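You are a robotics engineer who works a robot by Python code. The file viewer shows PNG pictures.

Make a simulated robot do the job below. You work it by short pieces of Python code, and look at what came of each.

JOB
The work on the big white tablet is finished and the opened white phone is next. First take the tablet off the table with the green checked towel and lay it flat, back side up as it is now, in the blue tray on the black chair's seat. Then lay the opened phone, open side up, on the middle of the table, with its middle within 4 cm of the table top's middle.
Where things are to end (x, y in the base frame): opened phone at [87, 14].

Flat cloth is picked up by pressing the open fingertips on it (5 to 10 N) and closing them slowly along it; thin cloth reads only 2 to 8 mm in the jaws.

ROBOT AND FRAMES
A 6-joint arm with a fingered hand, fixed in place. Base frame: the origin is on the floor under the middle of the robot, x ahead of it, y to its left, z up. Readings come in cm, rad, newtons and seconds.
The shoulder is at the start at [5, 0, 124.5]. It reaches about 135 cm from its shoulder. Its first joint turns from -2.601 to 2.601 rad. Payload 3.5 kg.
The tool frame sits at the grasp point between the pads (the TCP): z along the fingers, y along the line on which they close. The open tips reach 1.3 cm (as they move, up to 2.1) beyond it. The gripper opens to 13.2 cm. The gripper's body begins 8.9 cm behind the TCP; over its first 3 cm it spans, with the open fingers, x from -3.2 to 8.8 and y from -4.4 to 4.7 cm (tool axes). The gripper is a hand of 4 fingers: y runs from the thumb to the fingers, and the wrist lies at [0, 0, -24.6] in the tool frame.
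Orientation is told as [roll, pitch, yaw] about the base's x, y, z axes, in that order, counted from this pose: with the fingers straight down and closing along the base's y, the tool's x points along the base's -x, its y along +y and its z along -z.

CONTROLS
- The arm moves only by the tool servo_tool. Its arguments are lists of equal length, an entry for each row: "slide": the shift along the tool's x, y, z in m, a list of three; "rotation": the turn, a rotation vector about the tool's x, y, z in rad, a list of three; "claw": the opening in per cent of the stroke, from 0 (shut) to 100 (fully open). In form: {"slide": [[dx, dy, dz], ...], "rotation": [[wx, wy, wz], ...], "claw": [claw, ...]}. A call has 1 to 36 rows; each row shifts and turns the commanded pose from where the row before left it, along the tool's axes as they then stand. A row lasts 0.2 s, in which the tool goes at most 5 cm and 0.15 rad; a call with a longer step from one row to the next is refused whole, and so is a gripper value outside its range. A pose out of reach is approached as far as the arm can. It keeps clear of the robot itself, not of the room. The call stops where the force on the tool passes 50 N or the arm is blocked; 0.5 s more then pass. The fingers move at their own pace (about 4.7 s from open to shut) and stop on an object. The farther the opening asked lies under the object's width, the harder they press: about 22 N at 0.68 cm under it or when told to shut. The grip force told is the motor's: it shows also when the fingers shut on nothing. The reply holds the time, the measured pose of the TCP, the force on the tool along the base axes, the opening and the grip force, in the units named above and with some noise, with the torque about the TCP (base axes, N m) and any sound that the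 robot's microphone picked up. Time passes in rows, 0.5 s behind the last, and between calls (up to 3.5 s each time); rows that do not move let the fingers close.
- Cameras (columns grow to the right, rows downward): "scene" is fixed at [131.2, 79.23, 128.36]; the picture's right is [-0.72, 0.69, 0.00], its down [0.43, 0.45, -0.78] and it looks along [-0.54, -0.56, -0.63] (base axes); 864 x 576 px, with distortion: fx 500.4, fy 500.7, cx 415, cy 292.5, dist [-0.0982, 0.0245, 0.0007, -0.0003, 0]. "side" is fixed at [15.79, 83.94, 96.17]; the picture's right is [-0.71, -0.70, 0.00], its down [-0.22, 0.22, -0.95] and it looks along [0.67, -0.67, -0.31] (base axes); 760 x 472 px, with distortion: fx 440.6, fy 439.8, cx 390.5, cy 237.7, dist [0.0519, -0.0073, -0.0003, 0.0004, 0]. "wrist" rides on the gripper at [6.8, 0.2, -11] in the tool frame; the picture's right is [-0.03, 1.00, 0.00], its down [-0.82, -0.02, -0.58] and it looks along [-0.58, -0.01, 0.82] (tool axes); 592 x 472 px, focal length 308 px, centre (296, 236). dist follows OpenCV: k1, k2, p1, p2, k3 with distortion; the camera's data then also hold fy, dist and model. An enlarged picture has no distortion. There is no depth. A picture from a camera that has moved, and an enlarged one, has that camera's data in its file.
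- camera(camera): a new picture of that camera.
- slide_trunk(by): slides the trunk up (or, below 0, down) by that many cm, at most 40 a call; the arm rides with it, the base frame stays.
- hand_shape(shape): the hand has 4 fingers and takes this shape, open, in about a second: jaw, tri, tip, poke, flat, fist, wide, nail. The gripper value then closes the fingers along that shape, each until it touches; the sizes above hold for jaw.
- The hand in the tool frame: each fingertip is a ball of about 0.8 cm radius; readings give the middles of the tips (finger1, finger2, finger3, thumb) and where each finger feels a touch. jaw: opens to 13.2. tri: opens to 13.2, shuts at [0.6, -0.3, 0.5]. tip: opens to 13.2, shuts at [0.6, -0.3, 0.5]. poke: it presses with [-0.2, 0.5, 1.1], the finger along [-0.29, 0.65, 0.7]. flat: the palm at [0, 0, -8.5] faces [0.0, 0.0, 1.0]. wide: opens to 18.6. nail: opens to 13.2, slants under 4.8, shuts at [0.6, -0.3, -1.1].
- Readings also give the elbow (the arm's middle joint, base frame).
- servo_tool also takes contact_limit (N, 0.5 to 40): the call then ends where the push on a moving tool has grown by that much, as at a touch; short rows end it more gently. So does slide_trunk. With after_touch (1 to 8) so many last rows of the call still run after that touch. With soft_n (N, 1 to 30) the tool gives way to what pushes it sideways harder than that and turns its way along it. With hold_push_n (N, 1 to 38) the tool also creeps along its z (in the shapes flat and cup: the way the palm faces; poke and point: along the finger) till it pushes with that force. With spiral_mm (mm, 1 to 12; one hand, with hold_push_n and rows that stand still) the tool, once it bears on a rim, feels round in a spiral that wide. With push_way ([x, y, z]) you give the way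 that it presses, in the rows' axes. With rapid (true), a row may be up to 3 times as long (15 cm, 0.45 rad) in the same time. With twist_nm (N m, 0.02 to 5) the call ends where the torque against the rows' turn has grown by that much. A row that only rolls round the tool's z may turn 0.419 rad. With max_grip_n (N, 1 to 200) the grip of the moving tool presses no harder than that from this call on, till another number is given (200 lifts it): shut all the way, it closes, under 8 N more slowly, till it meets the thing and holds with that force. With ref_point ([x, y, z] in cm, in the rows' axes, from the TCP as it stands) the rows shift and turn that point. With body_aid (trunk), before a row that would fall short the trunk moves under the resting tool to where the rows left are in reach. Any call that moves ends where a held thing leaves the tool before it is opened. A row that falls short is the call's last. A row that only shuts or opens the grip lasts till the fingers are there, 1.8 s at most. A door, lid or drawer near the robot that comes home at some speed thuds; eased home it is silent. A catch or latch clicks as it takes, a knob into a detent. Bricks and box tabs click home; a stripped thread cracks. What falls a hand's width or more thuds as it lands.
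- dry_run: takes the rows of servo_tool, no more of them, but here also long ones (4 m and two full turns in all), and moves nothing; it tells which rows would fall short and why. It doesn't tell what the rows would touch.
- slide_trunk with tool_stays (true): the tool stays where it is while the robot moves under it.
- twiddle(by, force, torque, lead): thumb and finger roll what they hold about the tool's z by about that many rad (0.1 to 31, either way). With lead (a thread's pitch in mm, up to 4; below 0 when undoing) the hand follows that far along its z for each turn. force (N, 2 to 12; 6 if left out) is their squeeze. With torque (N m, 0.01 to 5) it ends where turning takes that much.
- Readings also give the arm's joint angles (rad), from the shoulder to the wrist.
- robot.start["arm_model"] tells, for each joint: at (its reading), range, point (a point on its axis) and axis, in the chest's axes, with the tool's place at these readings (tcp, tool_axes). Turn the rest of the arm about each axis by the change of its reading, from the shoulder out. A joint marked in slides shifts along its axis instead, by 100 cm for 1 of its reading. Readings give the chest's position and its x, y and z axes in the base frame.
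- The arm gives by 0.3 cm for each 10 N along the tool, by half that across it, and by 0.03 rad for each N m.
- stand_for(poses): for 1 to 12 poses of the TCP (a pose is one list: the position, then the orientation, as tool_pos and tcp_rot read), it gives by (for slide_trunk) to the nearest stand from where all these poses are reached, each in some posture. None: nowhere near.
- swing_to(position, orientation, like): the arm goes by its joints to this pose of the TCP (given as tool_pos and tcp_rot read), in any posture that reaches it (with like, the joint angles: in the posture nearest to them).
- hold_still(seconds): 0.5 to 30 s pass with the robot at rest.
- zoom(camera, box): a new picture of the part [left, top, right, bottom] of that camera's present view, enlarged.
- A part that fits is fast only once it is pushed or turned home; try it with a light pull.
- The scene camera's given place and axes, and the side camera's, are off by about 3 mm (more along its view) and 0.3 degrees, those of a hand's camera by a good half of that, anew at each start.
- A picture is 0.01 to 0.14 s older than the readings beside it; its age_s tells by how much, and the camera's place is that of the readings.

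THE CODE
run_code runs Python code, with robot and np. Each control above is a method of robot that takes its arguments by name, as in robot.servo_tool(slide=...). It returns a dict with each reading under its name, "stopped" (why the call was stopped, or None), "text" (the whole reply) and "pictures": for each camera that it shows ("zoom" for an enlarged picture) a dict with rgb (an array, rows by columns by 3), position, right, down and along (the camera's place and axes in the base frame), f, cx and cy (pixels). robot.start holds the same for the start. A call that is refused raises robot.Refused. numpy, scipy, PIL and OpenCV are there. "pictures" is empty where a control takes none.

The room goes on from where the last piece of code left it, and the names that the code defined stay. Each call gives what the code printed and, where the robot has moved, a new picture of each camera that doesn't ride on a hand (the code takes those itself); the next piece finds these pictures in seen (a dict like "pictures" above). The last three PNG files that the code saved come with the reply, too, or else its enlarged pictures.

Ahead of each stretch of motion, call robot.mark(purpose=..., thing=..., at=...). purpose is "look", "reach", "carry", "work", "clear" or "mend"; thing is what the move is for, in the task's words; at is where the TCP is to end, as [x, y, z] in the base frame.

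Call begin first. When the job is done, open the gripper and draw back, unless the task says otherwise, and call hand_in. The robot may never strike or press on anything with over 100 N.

Request:
begin()

```text
The code runs in /workdir/runs/start0.
t: 0.0
tool_pos: [70.81, -3.98, 99.76]
tcp_rot: [-0.001, 0.0, 0.001]
ft_force: [-0.2, 0.3, -0.5]
wrist_torque: [-0.02, 0.0, -0.01]
opening: 13.17
gripper_force: 0.0
shape: jaw
fingertips: [[1.84, 7.37, 0.47], [-1.76, 7.44, 0.53], [-1.78, -7.37, 0.6], [1.71, -7.35, 0.62]]
joint angles: [0.061, 0.0, 0.096, 0.084, 0.0, -1.571, -1.632]
elbow: [60.91, -3.36, 124.64]
trunk travel left (down, up): [-91.0, 6.0]
chest position: [0.03, -0.08, 124.61]
chest axes: [[1.0, 0.0, 0.0], [0.0, 1.0, 0.0], [0.0, 0.0, 1.0]]
at 0 s; pictures: scene, side
```

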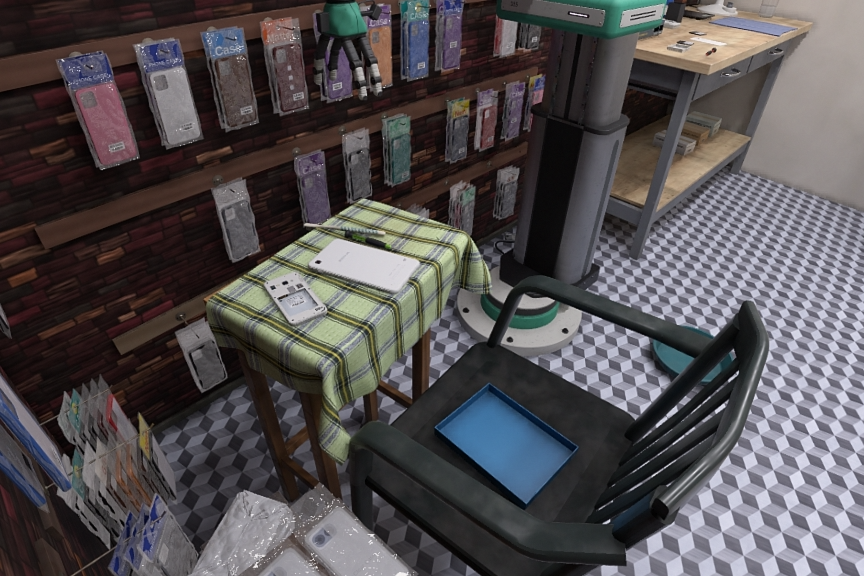

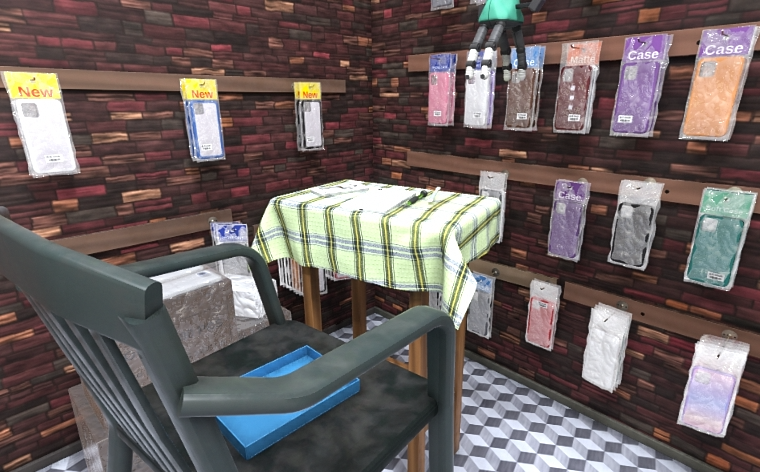

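```python
print(robot.start.keys())
print(robot.start['text'])
print(robot.start['arm_model'])
for k,v in robot.start['pictures'].items():
    print(k,{a:b for a,b in v.items() if a!='rgb'})
from PIL import Image
z1=robot.zoom(camera='scene',box=[240,190,456,334])
z2=robot.zoom(camera='side',box=[280,150,470,268])
w=robot.camera(camera='wrist')
print(z1['text'])
for r,n in((z1,'z1'),(z2,'z2'),(w,'w')):
    for k,v in r['pictures'].items():
        print(k,v['rgb'].shape,{a:b for a,b in v.items() if a!='rgb'})
        Image.fromarray(v['rgb']).save(n+'.png')
```

```text
dict_keys(['stopped', 'text', 't', 'tool_pos', 'tcp_rot', 'ft_force', 'wrist_torque', 'opening', 'gripper_force', 'shape', 'fingertips', 'joint angles', 'elbow', 'trunk travel left (down, up)', 'chest position', 'chest axes', 'pictures', 'arm_model'])
t: 0.0
tool_pos: [70.81, -3.98, 99.76]
tcp_rot: [-0.001, 0.0, 0.001]
ft_force: [-0.2, 0.3, -0.5]
wrist_torque: [-0.02, 0.0, -0.01]
opening: 13.17
gripper_force: 0.0
shape: jaw
fingertips: [[1.84, 7.37, 0.47], [-1.76, 7.44, 0.53], [-1.78, -7.37, 0.6], [1.71, -7.35, 0.62]]
joint angles: [0.061, 0.0, 0.096, 0.084, 0.0, -1.571, -1.632]
elbow: [60.91, -3.36, 124.64]
trunk travel left (down, up): [-91.0, 6.0]
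chest position: [0.03, -0.08, 124.61]
chest axes: [[1.0, 0.0, 0.0], [0.0, 1.0, 0.0], [0.0, 0.0, 1.0]]
{'at': [0.06109, 0.00017, 0.09652, 0.0829, 0.0, -1.5708, -1.63188], 'range': [[-2.56563, 2.56563], [0.0, 0.0], [0.0, 0.31416], [0.0, 0.31416], [-2.86234, 2.86234], [-2.00713, 2.00713], [-3.00197, 3.00197]], 'point': [[5.0, 0.0, -11.0], [5.0, 0.0, 0.0], [50.56, -2.79, 0.0], [60.83, -3.42, 0.0], [60.83, -3.42, 0.0], [70.81, -4.03, 0.0], [70.81, -4.03, -6.5]], 'axis': [[0.0, 0.0, -1.0], [0.0, 0.0, 0.0], [0.9981, -0.0611, 0.0], [0.9981, -0.0611, 0.0], [0.9981, -0.0611, 0.0], [-0.0611, -0.9981, 0.0001], [-0.0001, -0.0001, -1.0]], 'slides': [False, False, True, True, False, False, False], 'tcp': [70.81, -4.03, -24.63], 'tool_axes': [[-1.0, 0.0001, 0.0001], [0.0001, 1.0, -0.0001], [-0.0001, -0.0001, -1.0]]}
scene {'position': array([131.2 ,  79.23, 128.36]), 'right': array([-0.7233,  0.6905,  0.    ]), 'down': array([ 0.4323,  0.4528, -0.7798]), 'along': array([-0.5385, -0.564 , -0.626 ]), 'f': 500.4, 'cx': 415.0, 'cy': 292.5, 'fy': 500.7, 'dist': array([-0.0982,  0.0245,  0.0007, -0.0003,  0.    ]), 'model': 'radial', 'age_s': 0.034}
wrist {'position': array([ 63.97,  -3.86, 111.02]), 'right': array([0.0251, 0.9997, 0.0013]), 'down': array([ 0.8163, -0.0213,  0.5772]), 'along': array([ 0.5771, -0.0134, -0.8167]), 'f': 307.5, 'cx': 296.0, 'cy': 236.0, 'age_s': 0.032}
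side {'position': array([15.79, 83.94, 96.17]), 'right': array([-0.7099, -0.7043,  0.    ]), 'down': array([-0.2185,  0.2202, -0.9507]), 'along': array([ 0.6695, -0.6749, -0.3102]), 'f': 440.6, 'cx': 390.5, 'cy': 237.7, 'fy': 439.8, 'dist': array([ 0.0519, -0.0073, -0.0003,  0.0004,  0.    ]), 'model': 'radial', 'age_s': 0.05}
3.94 times; it has an f, cx and cy of its own
zoom (576, 864, 3) {'position': array([131.2 ,  79.23, 128.36]), 'right': array([-0.7233,  0.6905,  0.    ]), 'down': array([ 0.4323,  0.4528, -0.7798]), 'along': array([-0.5385, -0.564 , -0.626 ]), 'f': 1973.4, 'cx': 701.2, 'cy': 410.6, 'age_s': 0.034}
zoom (473, 760, 3) {'position': array([15.79, 83.94, 96.17]), 'right': array([-0.7099, -0.7043,  0.    ]), 'down': array([-0.2185,  0.2202, -0.9507]), 'along': array([ 0.6695, -0.6749, -0.3102]), 'f': 1764.2, 'cx': 441.7, 'cy': 350.8, 'age_s': 0.05}
wrist (472, 592, 3) {'position': array([ 63.97,  -3.86, 111.02]), 'right': array([0.0251, 0.9997, 0.0013]), 'down': array([ 0.8163, -0.0213,  0.5772]), 'along': array([ 0.5771, -0.0134, -0.8167]), 'f': 307.5, 'cx': 296.0, 'cy': 236.0, 'age_s': 0.032}
at 0 s; pictures: z1.png, z2.png, w.png
```

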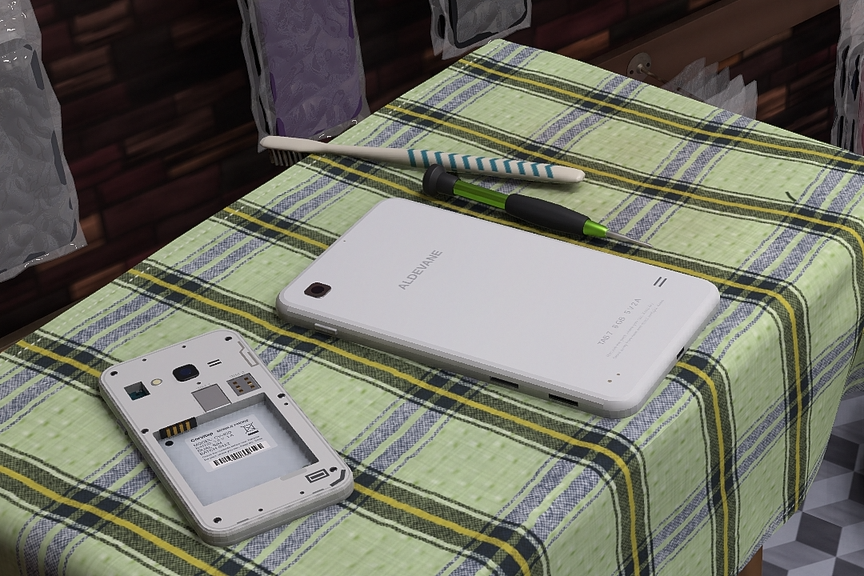

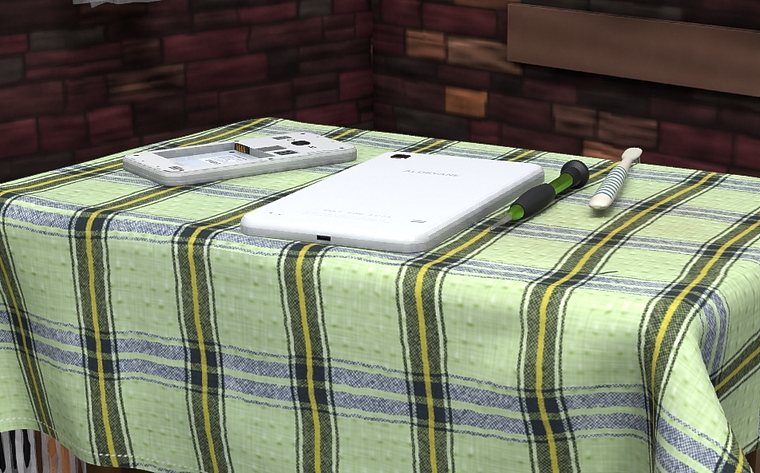

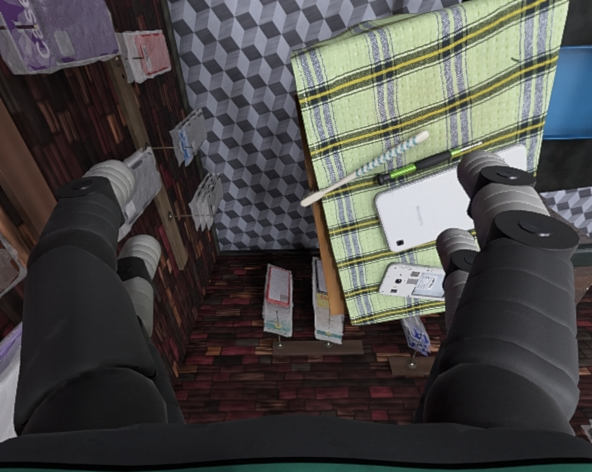

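```python
import cv2
from scipy.spatial.transform import Rotation as Rot
def ray(c,u,v):
    fy=c.get('fy',c['f'])
    if 'dist' in c:
        K=np.array([[c['f'],0,c['cx']],[0,fy,c['cy']],[0,0,1]])
        x,y=cv2.undistortPoints(np.array([[[u,v]]],float),K,np.array(c['dist']))[0,0]
    else:
        x=(u-c['cx'])/c['f'];y=(v-c['cy'])/fy
    d=np.array(c['along'])+x*np.array(c['right'])+y*np.array(c['down'])
    return np.array(c['position'],float),d/np.linalg.norm(d)
def onz(c,u,v,z):
    o,d=ray(c,u,v);return o+d*(z-o[2])/d[2]
def tri(*obs):
    A=np.zeros((3,3));b=np.zeros(3);R=[]
    for c,u,v in obs:
        o,d=ray(c,u,v);M=np.eye(3)-np.outer(d,d);A+=M;b+=M@o;R.append((o,M))
    p=np.linalg.solve(A,b)
    return p.round(2),[round(float(np.linalg.norm(M@(p-o))),2) for o,M in R]
def proj(c,P):
    P=np.atleast_2d(np.array(P,float))-c['position']
    z=P@c['along'];x=P@c['right']/z;y=P@c['down']/z
    if 'dist' in c:
        k1,k2,p1,p2,k3=c['dist'];r2=x*x+y*y;k=1+k1*r2+k2*r2**2+k3*r2**3
        x,y=x*k+2*p1*x*y+p2*(r2+2*x*x),y*k+p1*(r2+2*y*y)+2*p2*x*y
    return np.stack([c['f']*x+c['cx'],c.get('fy',c['f'])*y+c['cy']],-1)
def ortho(c,z,x0,x1,y0,y1,s=20,grid=5):
    # columns: x increasing, rows: y decreasing
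    xs=np.arange(x0,x1,1/s);ys=np.arange(y1,y0,-1/s)
    X,Y=np.meshgrid(xs,ys);P=np.stack([X.ravel(),Y.ravel(),np.full(X.size,z)],-1)
    uv=proj(c,P).reshape(X.shape+(2,)).astype(np.float32)
    im=cv2.remap(c['rgb'],uv[...,0],uv[...,1],cv2.INTER_CUBIC).copy()
    if grid:
        for x in np.arange(np.ceil(x0/grid)*grid,x1,grid):
            for y in np.arange(np.ceil(y0/grid)*grid,y1,grid):
                cv2.drawMarker(im,(int((x-x0)*s),int((y1-y)*s)),(255,0,0),cv2.MARKER_CROSS,7,1)
            cv2.putText(im,str(int(x)),(int((x-x0)*s)-8,12),0,.45,(255,0,0),1)
        for y in np.arange(np.ceil(y0/grid)*grid,y1,grid):
            cv2.putText(im,str(int(y)),(0,int((y1-y)*s)+4),0,.45,(255,0,0),1)
    return im
def save(im,n): Image.fromarray(im).save(n+'.png')
def Z(cam,box): return robot.zoom(camera=cam,box=box)['pictures']['zoom']
Z1=z1['pictures']['zoom'];Z2=z2['pictures']['zoom'];W0=w['pictures']['wrist']
S0=robot.start['pictures']['scene'];D0=robot.start['pictures']['side']
print('tab cam',tri((Z1,317,290),(Z2,400,156),(W0,400,243)))
print('tab speaker',tri((Z1,660,282),(Z2,419,220)))
print('usb',tri((Z1,681,353),(Z2,324,237)))
print('phone cam',tri((Z1,186,372),(Z2,301,142)))
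print('driver cap',tri((Z1,436,181),(Z2,575,173),(W0,382,179)))
print('driver green',tri((Z1,596,229),(Z2,516,212)))
print('brush end',tri((Z1,580,176),(Z2,598,203),(W0,426,135)))
Z3=Z('scene',[400,360,616,520]); Z4=Z('side',[200,330,400,472]); Z5=Z('wrist',[330,110,560,330])
save(Z3['rgb'],'z3');save(Z4['rgb'],'z4');save(Z5['rgb'],'z5')
```

```text
tab cam (array([91.56, 11.1 , 74.23]), [0.15, 0.05, 0.14])
tab speaker (array([79.15, 21.83, 74.22]), [0.13, 0.13])
usb (array([81.77, 26.07, 73.63]), [0.11, 0.11])
phone cam (array([99.38, 12.31, 74.16]), [0.05, 0.05])
driver cap (array([81.25,  7.01, 74.06]), [0.16, 0.12, 0.07])
driver green (array([77.91, 15.77, 73.8 ]), [0.14, 0.14])
brush end (array([75.62, 11.62, 73.99]), [0.24, 0.12, 0.19])
at 0 s; pictures: z3.png, z4.png, z5.png
```

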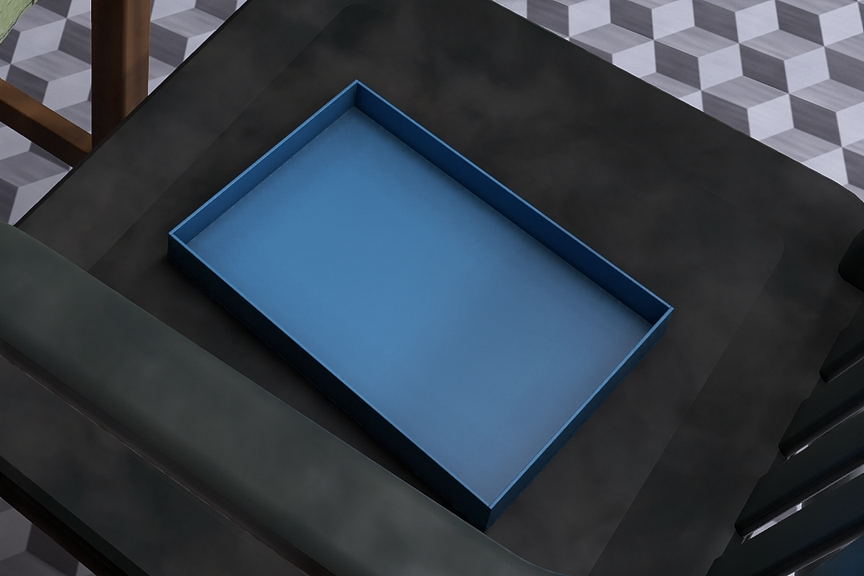

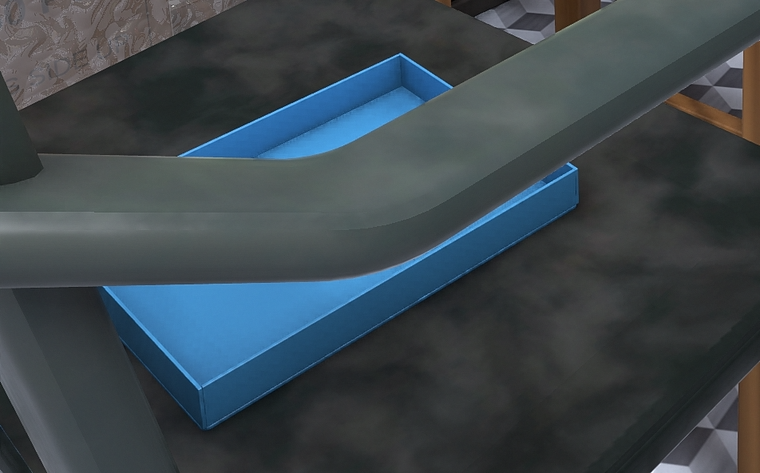

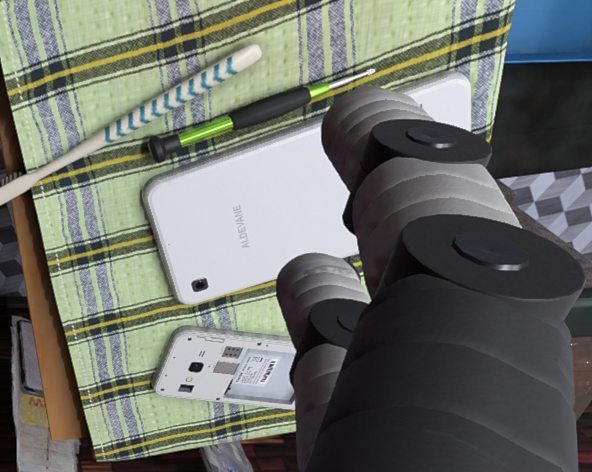

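```python
A=tri((Z3,357,80),(Z4,577,168));B=tri((Z3,169,234),(Z4,401,54));C=tri((Z3,673,308),(Z4,201,389))
print(A,B,C)
print('floor corner',tri((Z3,185,246),(Z4,403,87)))
for uv in((357,80),(169,234),(491,509),(673,308)): print(onz(Z3,*uv,A[0][2]))
for z in (44,45,46,47):print(z,proj(Z3,[*A[0][:2],z]),proj(Z4,[*B[0][:2],z]),proj(Z4,[*C[0][:2],z]))
save(ortho(Z1,74.2,65,112,-5,35,22),'o1')
save(ortho(Z5,74.2,65,112,-5,35,22),'o2')
save(ortho(S0,66,35,125,15,100,10),'o3')
```

```text
(array([69.6 , 38.09, 45.16]), [0.1, 0.1]) (array([86.43, 38.05, 45.1 ]), [0.06, 0.06]) (array([69.61, 60.81, 45.03]), [0.09, 0.09])
floor corner (array([85.51, 38.57, 43.43]), [0.04, 0.04])
[69.65421884 38.19248775 45.16      ]
[86.49626603 38.14335354 45.16      ]
[86.55674088 60.91948775 45.16      ]
[69.73879734 60.92855567 45.16      ]
44 [[354.67792149  90.78859987]] [[401.33088417  69.86838153]] [[201.72874443 408.62266623]]
45 [[356.14364024  80.30653817]] [[400.40701823  56.11404477]] [[199.52352804 391.00135012]]
46 [[357.62636119  69.70288554]] [[399.47704355  42.26876237]] [[197.29795448 373.21736521]]
47 [[359.1263819   58.97551398]] [[398.54089935  28.33162933]] [[195.05174058 355.26844857]]
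at 0 s; pictures: o1.png, o2.png, o3.png
```

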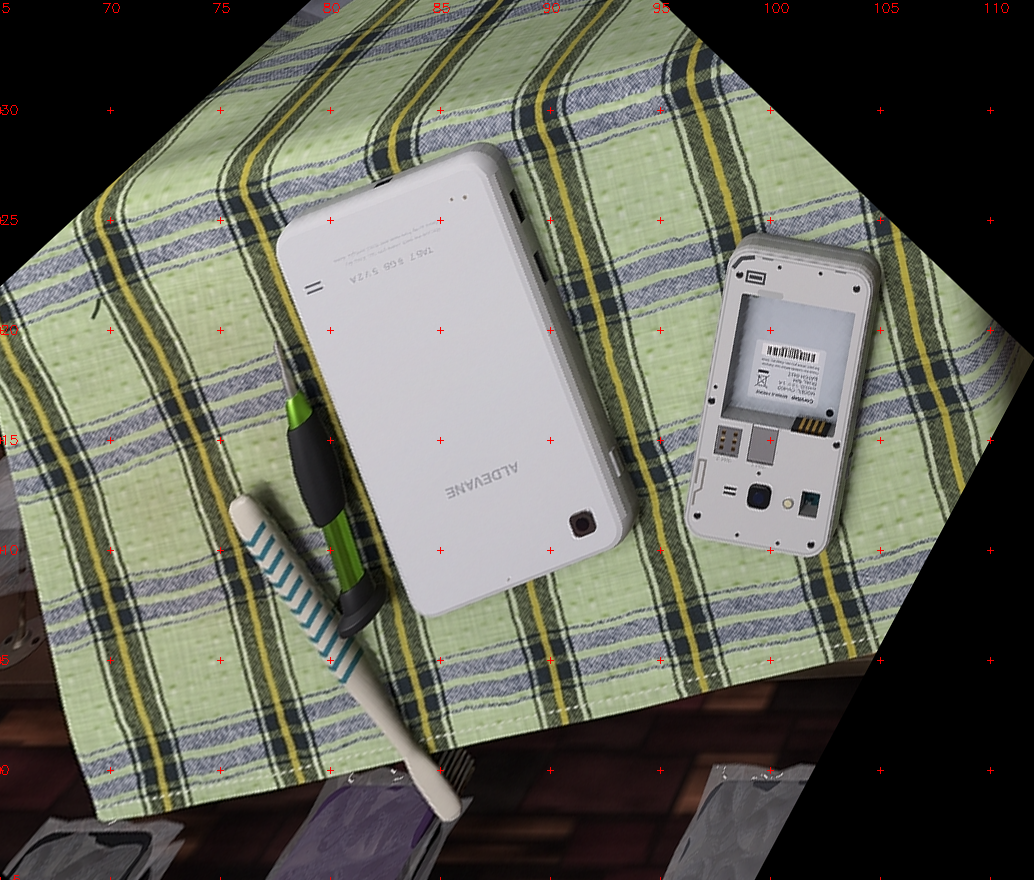

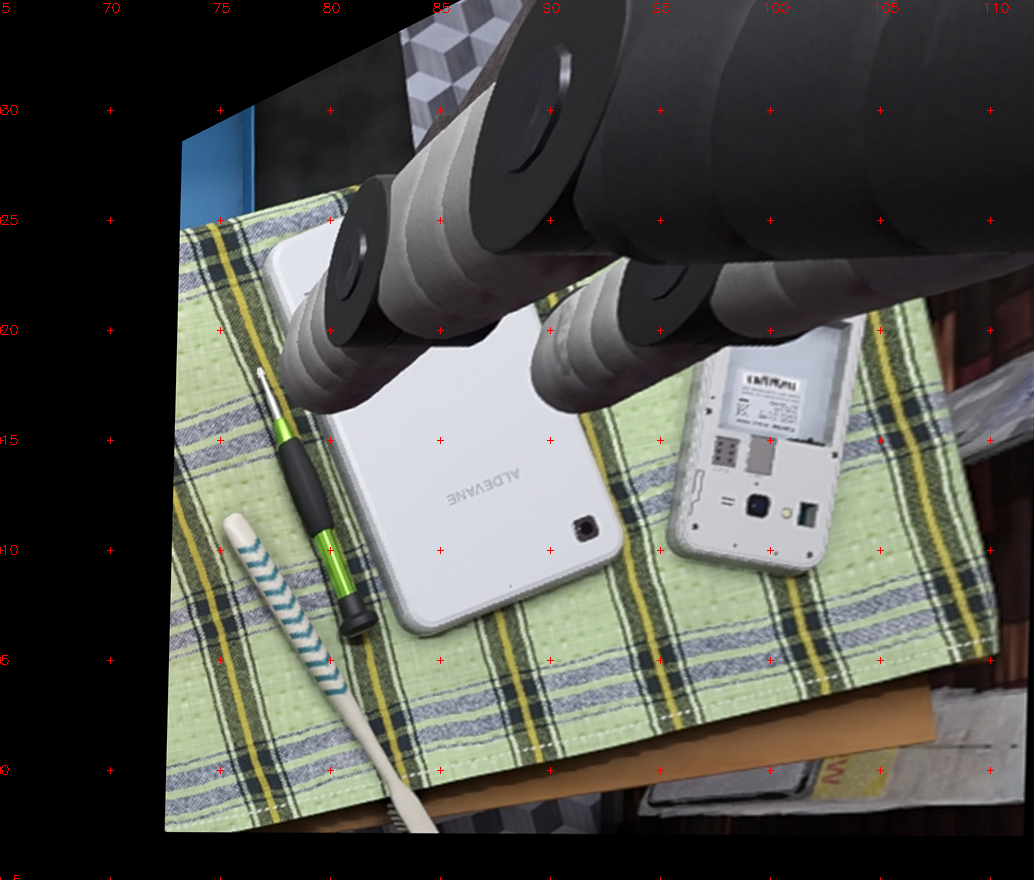

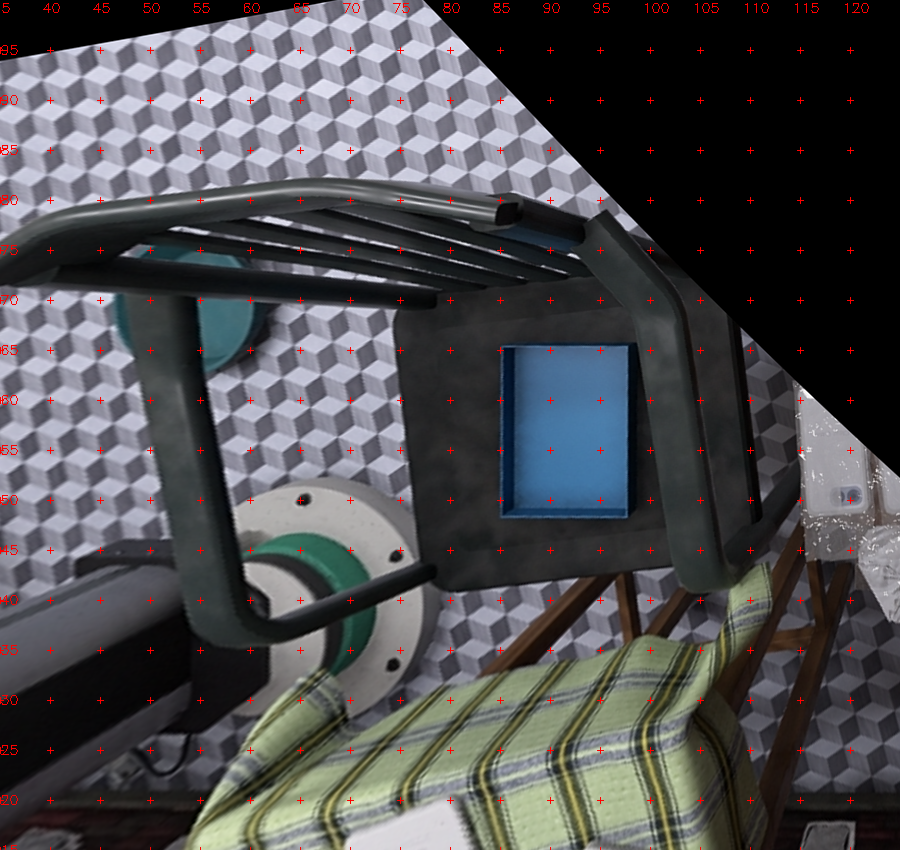

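```python
Z6=Z('side',[440,0,567,90]); Z7=Z('side',[335,180,445,222]); Z8=Z('scene',[295,215,435,305])
save(Z6['rgb'],'z6');save(cv2.resize(Z7['rgb'],None,fx=1.6,fy=1.6,interpolation=cv2.INTER_CUBIC),'z7');save(Z8['rgb'],'z8')
print(Z7['rgb'].shape,Z8['rgb'].shape)
```

```text
(473, 760, 3) (576, 864, 3)
at 0 s; pictures: z6.png, z7.png, z8.png
```

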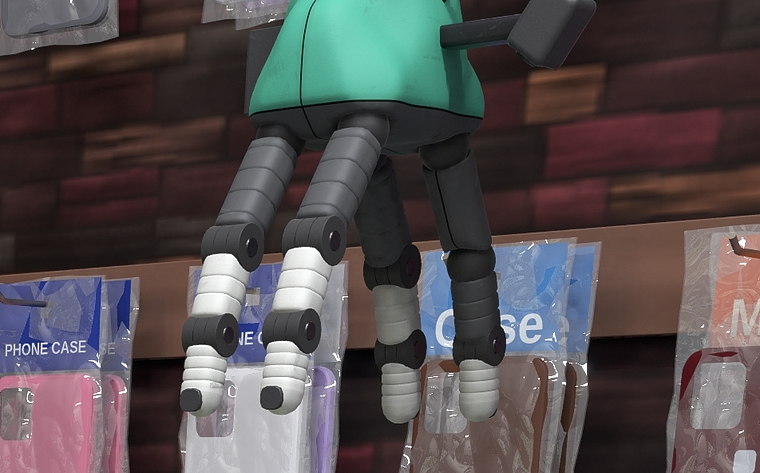

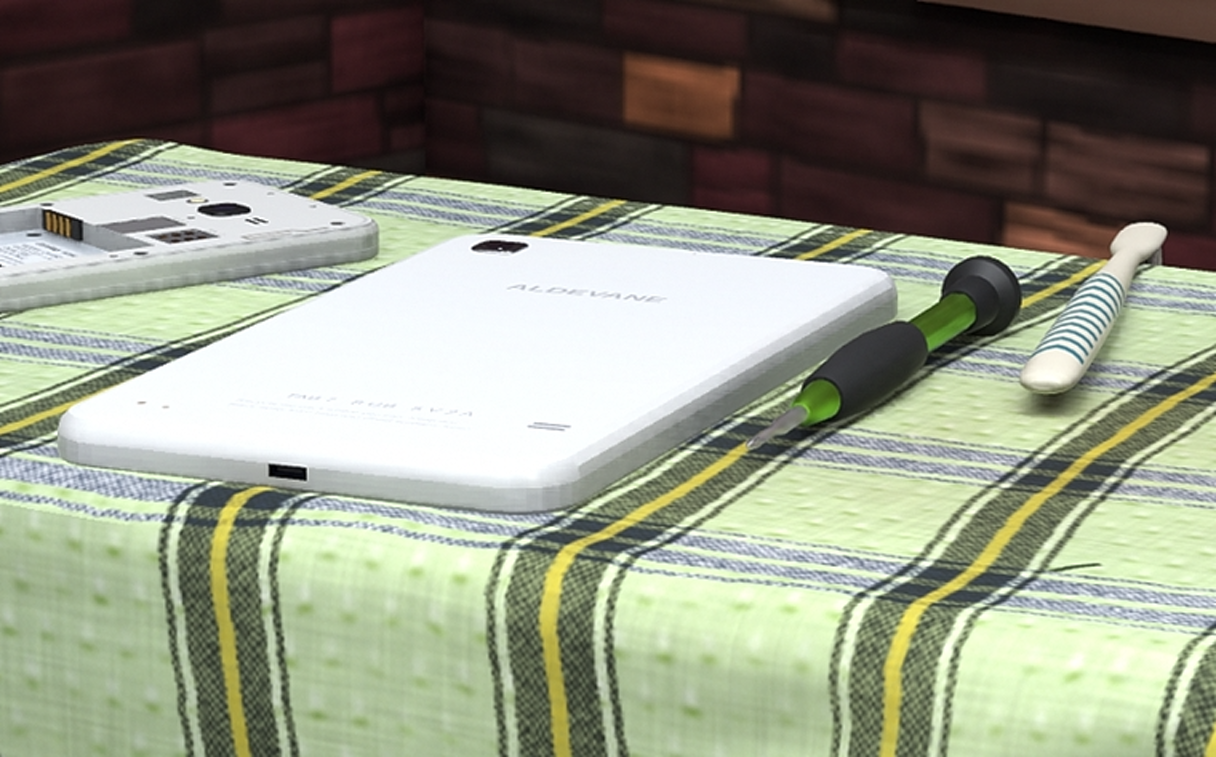

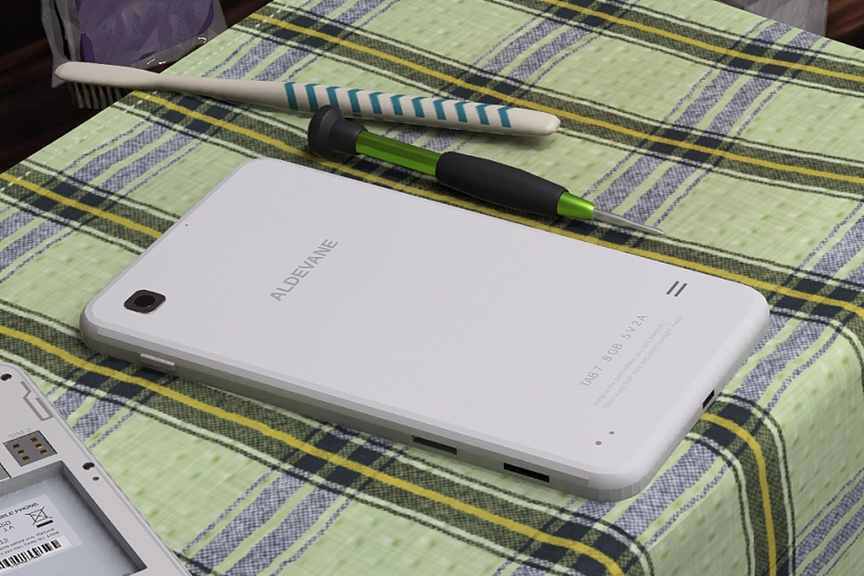

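```python
def ortho2(c,z,cen,yaw,ht,hs,s=40,grid=1):
    e1=np.array([np.cos(yaw),np.sin(yaw)]);e2=np.array([-np.sin(yaw),np.cos(yaw)])
    T,S=np.meshgrid(np.arange(-ht,ht,1/s),np.arange(hs,-hs,-1/s))
    XY=np.array(cen)+T[...,None]*e1+S[...,None]*e2
    P=np.concatenate([XY.reshape(-1,2),np.full((T.size,1),z)],1)
    uv=proj(c,P).reshape(T.shape+(2,)).astype(np.float32)
    im=cv2.remap(c['rgb'],uv[...,0],uv[...,1],cv2.INTER_CUBIC).copy()
    if grid:
        for t in np.arange(-int(ht),ht,grid):
            for q in np.arange(-int(hs),hs,grid):
                cv2.circle(im,(int(round((t+ht)*s)),int(round((hs-q)*s))),1 if (t or q) else 3,(255,0,0),-1)
            cv2.putText(im,str(int(t)),(int((t+ht)*s)-8,12),0,.4,(255,0,0),1)
        for q in np.arange(-int(hs),hs,grid): cv2.putText(im,str(int(q)),(0,int((hs-q)*s)+4),0,.4,(255,0,0),1)
    return im
def ncc(a,b):
    a=cv2.GaussianBlur(a.astype(np.float32).mean(2),(0,0),1.5);b=cv2.GaussianBlur(b.astype(np.float32).mean(2),(0,0),1.5)
    a-=a.mean();b-=b.mean();return float((a*b).sum()/np.sqrt((a*a).sum()*(b*b).sum()))
for z in np.arange(72.7,73.8,.1):
    print(round(z,1),round(ncc(ortho(Z1,z,88,100,3,6,20,0),ortho(Z5,z,88,100,3,6,20,0)),2),round(ncc(ortho(Z1,z,68,75,14,21,20,0),ortho(Z2,z,68,75,14,21,20,0)),2),round(ncc(ortho(Z1,z,68,75,14,21,20,0),ortho(W0,z,68,75,14,21,20,0)),2))
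tc=np.array([85.3,17.0]);ty=np.radians(20.7)
save(np.hstack([ortho2(Z8,73.95,tc,ty,10,11,36),ortho2(Z5,73.95,tc,ty,10,11,36)]),'o1')
save(ortho2(Z7,73.95,tc,ty,10,11,36),'o2')
# chair
print('near arm front bend',tri((S0,530,283),(D0,432,315)))
print('far arm front bend',tri((S0,368,433),(D0,245,250)))
print('back top near',tri((S0,750,303),(D0,153,283)))
```

```text
72.7 0.31 0.23 0.5
72.8 0.43 0.38 0.59
72.9 0.47 0.47 0.68
73.0 0.59 0.6 0.85
73.1 0.64 0.71 0.91
73.2 0.78 0.85 0.68
73.3 0.8 0.66 0.58
73.4 0.57 0.55 0.49
73.5 0.45 0.45 0.46
73.6 0.31 0.26 0.33
73.7 0.28 0.14 0.19
near arm front bend (array([54.97, 35.14, 63.08]), [0.04, 0.04])
far arm front bend (array([104.38,  40.63,  62.96]), [0.11, 0.11])
back top near (array([54.41, 73.71, 80.77]), [0.25, 0.25])
at 0 s; pictures: o1.png, o2.png
```

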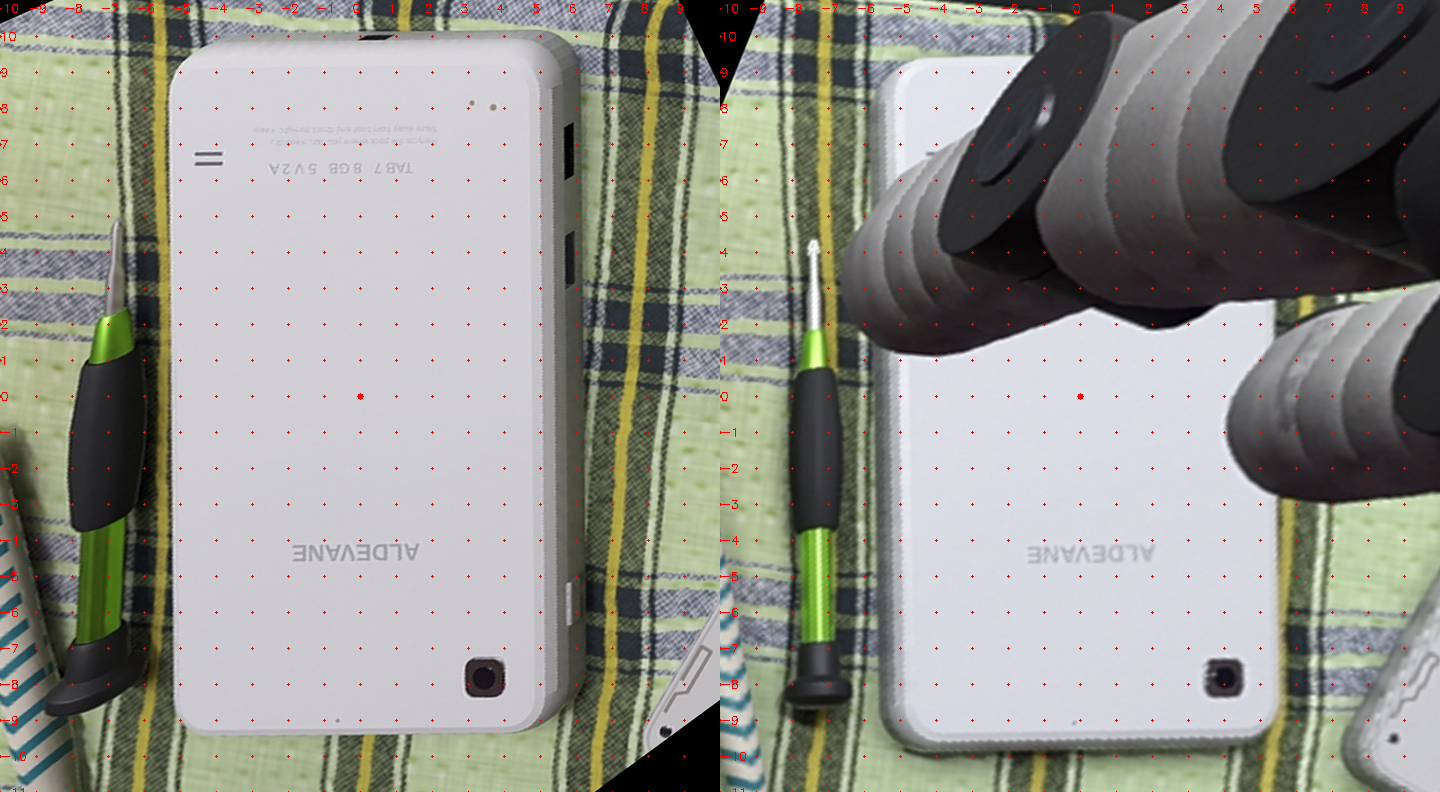

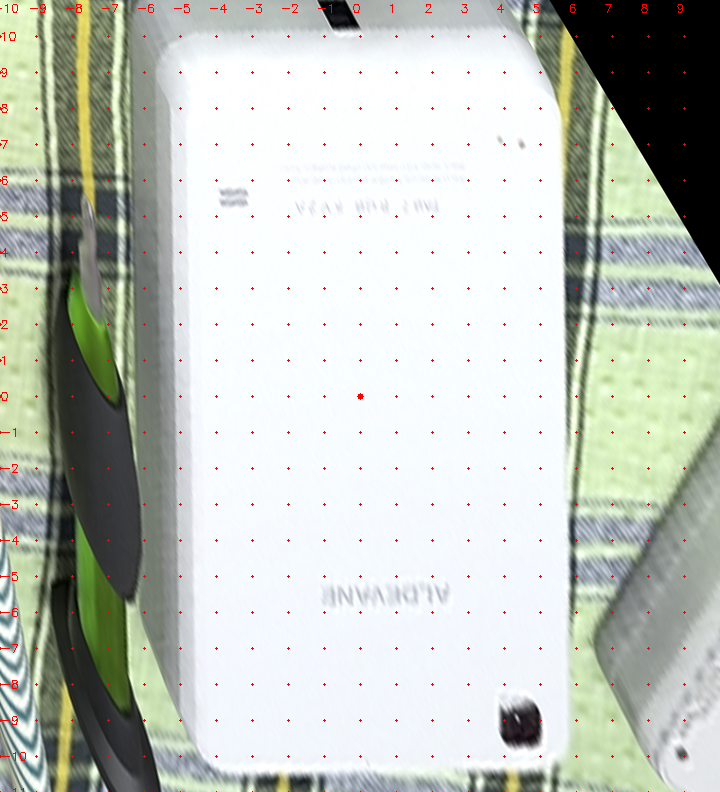

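```python
R0=np.diag([-1.,1,-1])
def Rof(rpy): return Rot.from_euler('xyz',rpy).as_matrix()@R0
def rows_from(p0,rpy0,poses):
    sl=[];ro=[];cl=[];p=np.array(p0,float);R=Rof(rpy0)
    for q,rpy,c in poses:
        Rn=Rof(rpy);q=np.array(q,float)
        sl.append((R.T@(q-p)/100).tolist());ro.append(Rot.from_matrix(R.T@Rn).as_rotvec().tolist());cl.append(float(c));p=q;R=Rn
    return dict(slide=sl,rotation=ro,claw=cl)
st=robot.start
et=np.array([np.cos(ty),np.sin(ty),0]);es=np.array([-np.sin(ty),np.cos(ty),0])
g=np.array([85.35,17.05,0])+4.0*es;psi=ty-np.pi/2
print(g,psi)
for z in (99.7,97,94,90,80):
    print(z,robot.dry_run(**rows_from(st['tool_pos'],st['tcp_rot'],[([g[0],g[1],z],[0,0,psi],85)]))['text'])
print(robot.stand_for(poses=[[g[0],g[1],75,0,0,psi]])['text'])
print(robot.stand_for(poses=[[g[0],g[1],75,0,0,psi],[g[0],g[1],80,0,0,psi]])['text'])
print(robot.stand_for(poses=[[78,53.5,44.6,0,0,-1.571]])['text'])
Z9=Z('scene',[480,255,780,455]);Z10=Z('side',[160,280,470,472])
save(Z9['rgb'],'z9');save(Z10['rgb'],'z10')
```

```text
[83.93610062 20.79177612  0.        ] -1.2095131716320704
99.7 every row is in reach
fingertips at the last pose, as now bent (base frame): [[90.3, 25.0, 99.4], [91.5, 21.7, 99.4], [77.7, 16.4, 99.4], [76.4, 19.8, 99.4]]
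97 would fall short: row 1 (row 1: the arm can't take that pose from this posture; short by 26.1 cm and 1.134 rad; no clear posture reaches the last pose from here; with body_aid the robot looks for a place from which the rows are in reach)
fingertips at the last pose, as now bent (base frame): [[90.3, 25.0, 96.7], [91.5, 21.7, 96.7], [77.7, 16.4, 96.7], [76.4, 19.8, 96.7]]
94 would fall short: row 1 (row 1: the arm can't take that pose from this posture; short by 27.6 cm and 1.169 rad; no clear posture reaches the last pose from here; with body_aid the robot looks for a place from which the rows are in reach)
fingertips at the last pose, as now bent (base frame): [[90.3, 25.0, 93.7], [91.5, 21.7, 93.7], [77.7, 16.4, 93.7], [76.4, 19.8, 93.7]]
90 would fall short: row 1 (row 1: the arm can't take that pose from this posture; short by 29.3 cm and 1.204 rad; no clear posture reaches the last pose from here; with body_aid the robot looks for a place from which the rows are in reach)
fingertips at the last pose, as now bent (base frame): [[90.3, 25.0, 89.7], [91.5, 21.7, 89.7], [77.7, 16.4, 89.7], [76.4, 19.8, 89.7]]
80 would fall short: row 1 (row 1: the arm can't take that pose from this posture; short by 34.1 cm and 1.204 rad; no clear posture reaches the last pose from here; with body_aid the robot looks for a place from which the rows are in reach)
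fingertips at the last pose, as now bent (base frame): [[90.3, 25.0, 79.7], [91.5, 21.7, 79.7], [77.7, 16.5, 79.7], [76.4, 19.8, 79.7]]
by: None
by: None
by: None
at 0 s; pictures: scene, side, z9.png, z10.png
```

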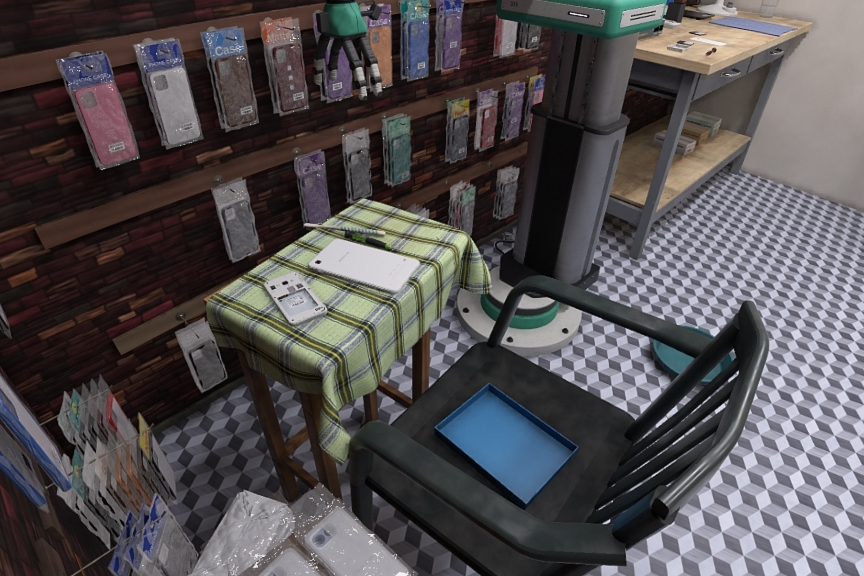

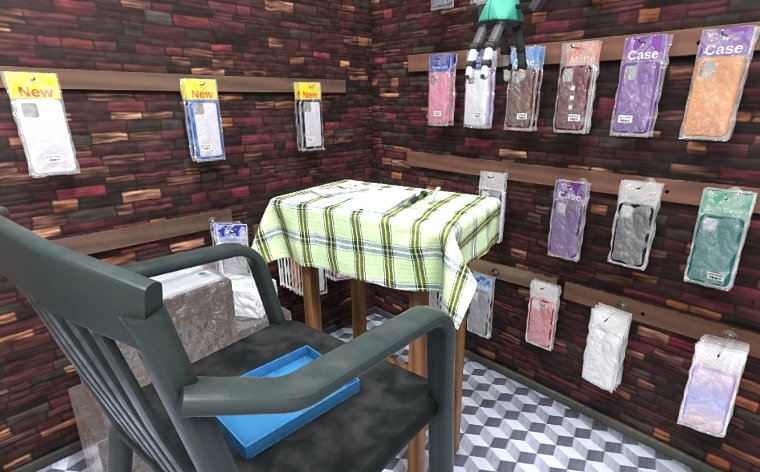

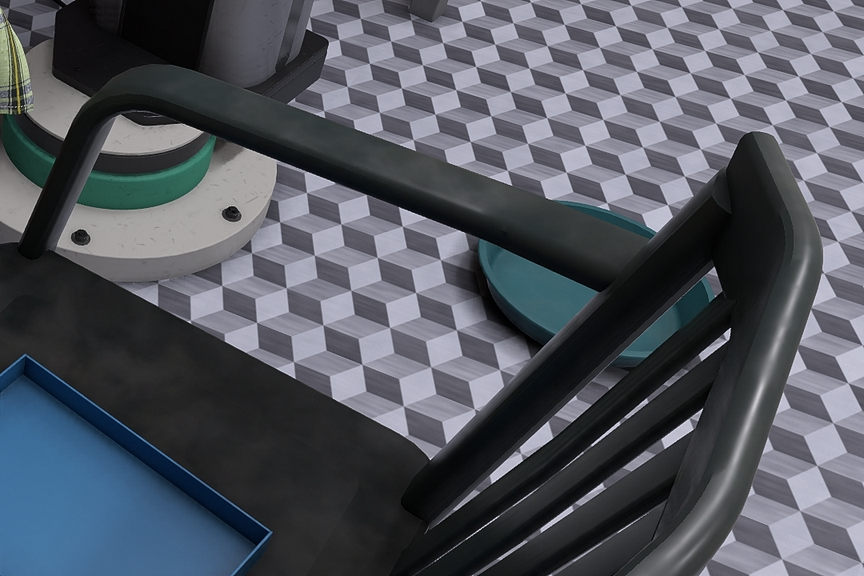

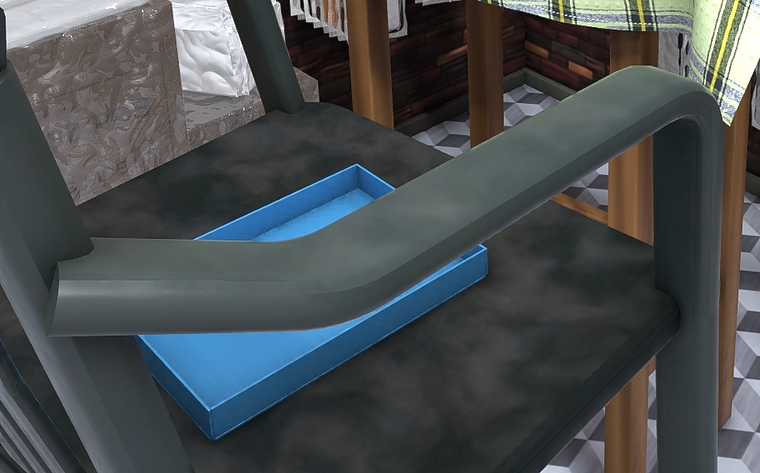

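```python
ims=[]
for z in (63.5,64.5,65.5):
    ims+= [ortho(Z9,z,44,62,28,76,14),ortho(Z10,z,44,62,28,76,14)]
save(np.hstack(ims),'o1')
for dz in (.3,.6,1,2,-1):
    print(dz,robot.dry_run(slide=[[0,0,dz/100]],rotation=[[0,0,0]],claw=[100])['text'][:220])
```

```text
0.3 every row is in reach
fingertips at the last pose, as now bent (base frame): [[69.0, 3.4, 99.1], [72.6, 3.4, 99.1], [72.6, -11.4, 99.1], [69.0, -11.4, 99.1]]
0.6 would fall short: row 1 (row 1: the arm can't take that pose from this posture; short by 0.6 cm and 0.0 rad; no clear posture reaches the last pose from here; with body_aid the robot looks for a place from which the rows
1 would fall short: row 1 (row 1: the arm can't take that pose from this posture; short by 1.0 cm and 0.0 rad; no clear posture reaches the last pose from here; with body_aid the robot looks for a place from which the rows
2 would fall short: row 1 (row 1: the arm can't take that pose from this posture; short by 2.0 cm and 0.0 rad; no clear posture reaches the last pose from here; with body_aid the robot looks for a place from which the rows
-1 would fall short: row 1 (row 1: the arm can't take that pose from this posture; short by 1.0 cm and 0.0 rad; no clear posture reaches the last pose from here; with body_aid the robot looks for a place from which the rows
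at 0 s; pictures: scene, side, o1.png
```

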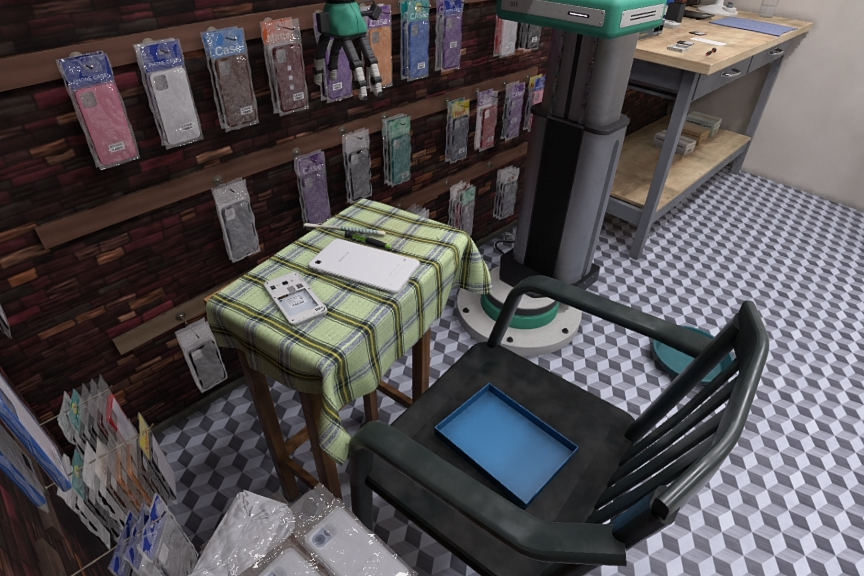

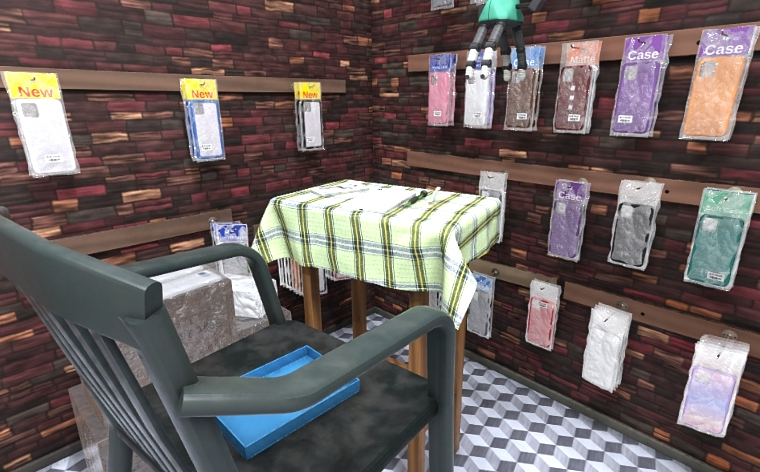

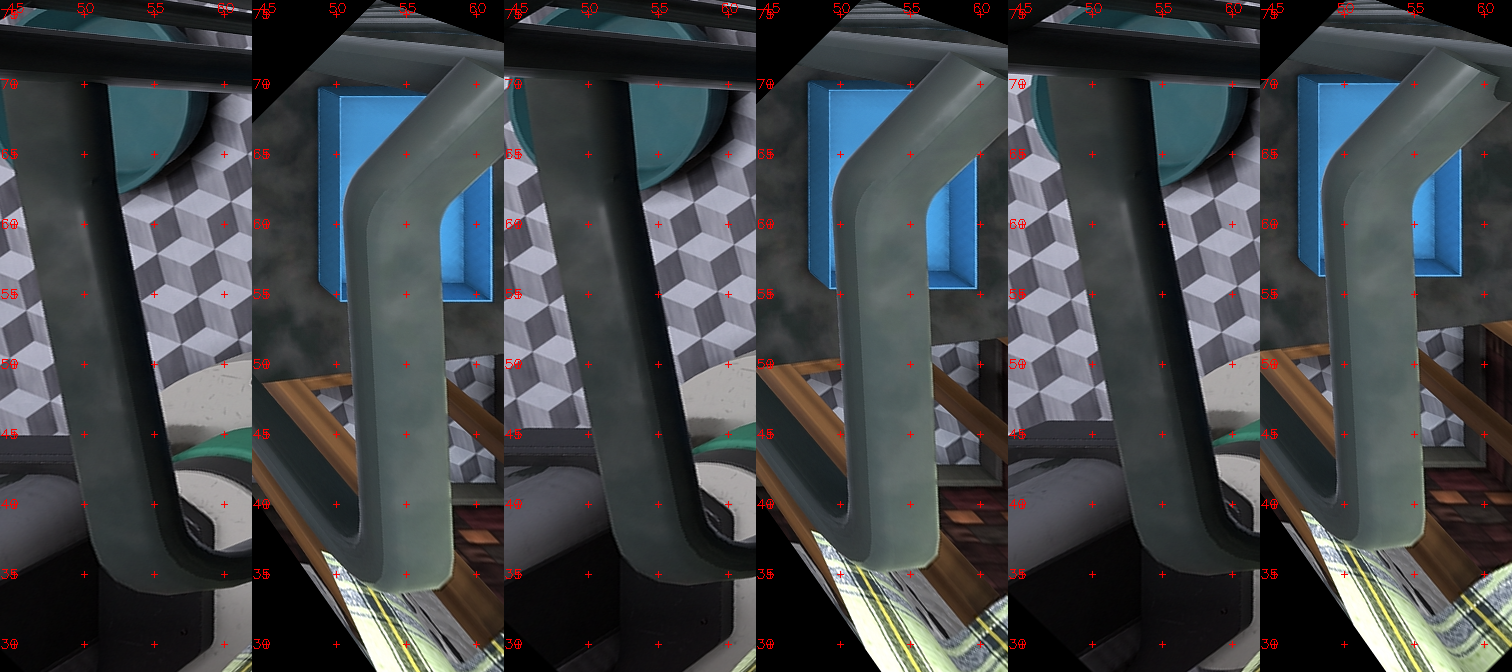

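```python
last=robot.start
def show(r):
    print({k:r[k] for k in r if k not in('pictures','text','chest axes','arm_model','elbow')})
def ease(n):
    v=np.minimum(np.minimum(np.arange(1,n+1),np.arange(n,0,-1)),3.).astype(float);return np.cumsum(v)/v.sum()
def planar(xy,yaw,claw,claw0=None,vmax=3.5,wmax=.13,nmin=1,p0=None,y0=None,**kw):
    global last
    p0=np.array(last['tool_pos'] if p0 is None else p0,float);y0=last['tcp_rot'][2] if y0 is None else y0
    p1=np.array([xy[0],xy[1],p0[2]]);n=nmin
    while True:
        u=ease(n);m=np.diff(np.r_[0,u]).max()
        if m*np.linalg.norm(p1-p0)<=vmax and m*abs(yaw-y0)<=wmax:break
        n+=1
    c0=claw if claw0 is None else claw0
    rows=rows_from(p0,[0,0,y0],[(p0+(p1-p0)*a,[0,0,y0+(yaw-y0)*a],c0+(claw-c0)*a) for a in u])
    d=robot.dry_run(**rows)['text']
    assert d.startswith('every row'),d
    last=robot.servo_tool(**rows,**kw);show(last);return last
def trunk(by,**kw):
    global last
    last=robot.slide_trunk(by=float(by),**kw);show(last);return last
def cam(n): return robot.camera(camera=n)['pictures'][n]
robot.mark(purpose='reach',thing='big white tablet',at=[float(g[0]),float(g[1]),75.0])
gg=g+0.3*et
planar(gg,psi,89)
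trunk(79.0-last['tool_pos'][2])
W1=cam('wrist');save(cv2.resize(W1['rgb'],None,fx=2,fy=2,interpolation=cv2.INTER_CUBIC),'w')
```

```text
{'stopped': None, 't': 2.9, 'tool_pos': [84.37, 20.85, 99.85], 'tcp_rot': [-0.004, -0.001, -1.207], 'ft_force': [0.9, 0.0, -0.7], 'wrist_torque': [-0.01, 0.02, 0.02], 'opening': 11.58, 'gripper_force': 0.0, 'shape': 'jaw', 'fingertips': [[1.89, 6.73, 0.5], [-1.79, 6.72, 0.53], [-1.82, -6.77, 0.49], [1.82, -6.67, 0.48]], 'joint angles': [-0.258, 0.0, 0.176, 0.164, -0.003, -1.574, -0.105], "joints allow a turn about the tool's z of": [2.967, -2.793], 'trunk travel left (down, up)': [-91.0, 6.0], 'chest position': [0.03, -0.09, 124.61]}
{'stopped': None, 't': 5.7, 'tool_pos': [84.27, 20.89, 79.05], 'tcp_rot': [-0.004, -0.003, -1.205], 'ft_force': [0.9, -0.4, 0.3], 'wrist_torque': [0.0, -0.01, 0.0], 'opening': 11.58, 'gripper_force': 0.0, 'shape': 'jaw', 'fingertips': [[1.89, 6.73, 0.5], [-1.79, 6.72, 0.53], [-1.82, -6.77, 0.49], [1.82, -6.67, 0.48]], 'joint angles': [-0.258, 0.0, 0.176, 0.164, -0.002, -1.573, -0.106], 'trunk travel left (down, up)': [-70.2, 26.8], 'chest position': [0.08, 0.01, 103.69]}
at 6 s; pictures: scene, side, w.png
```

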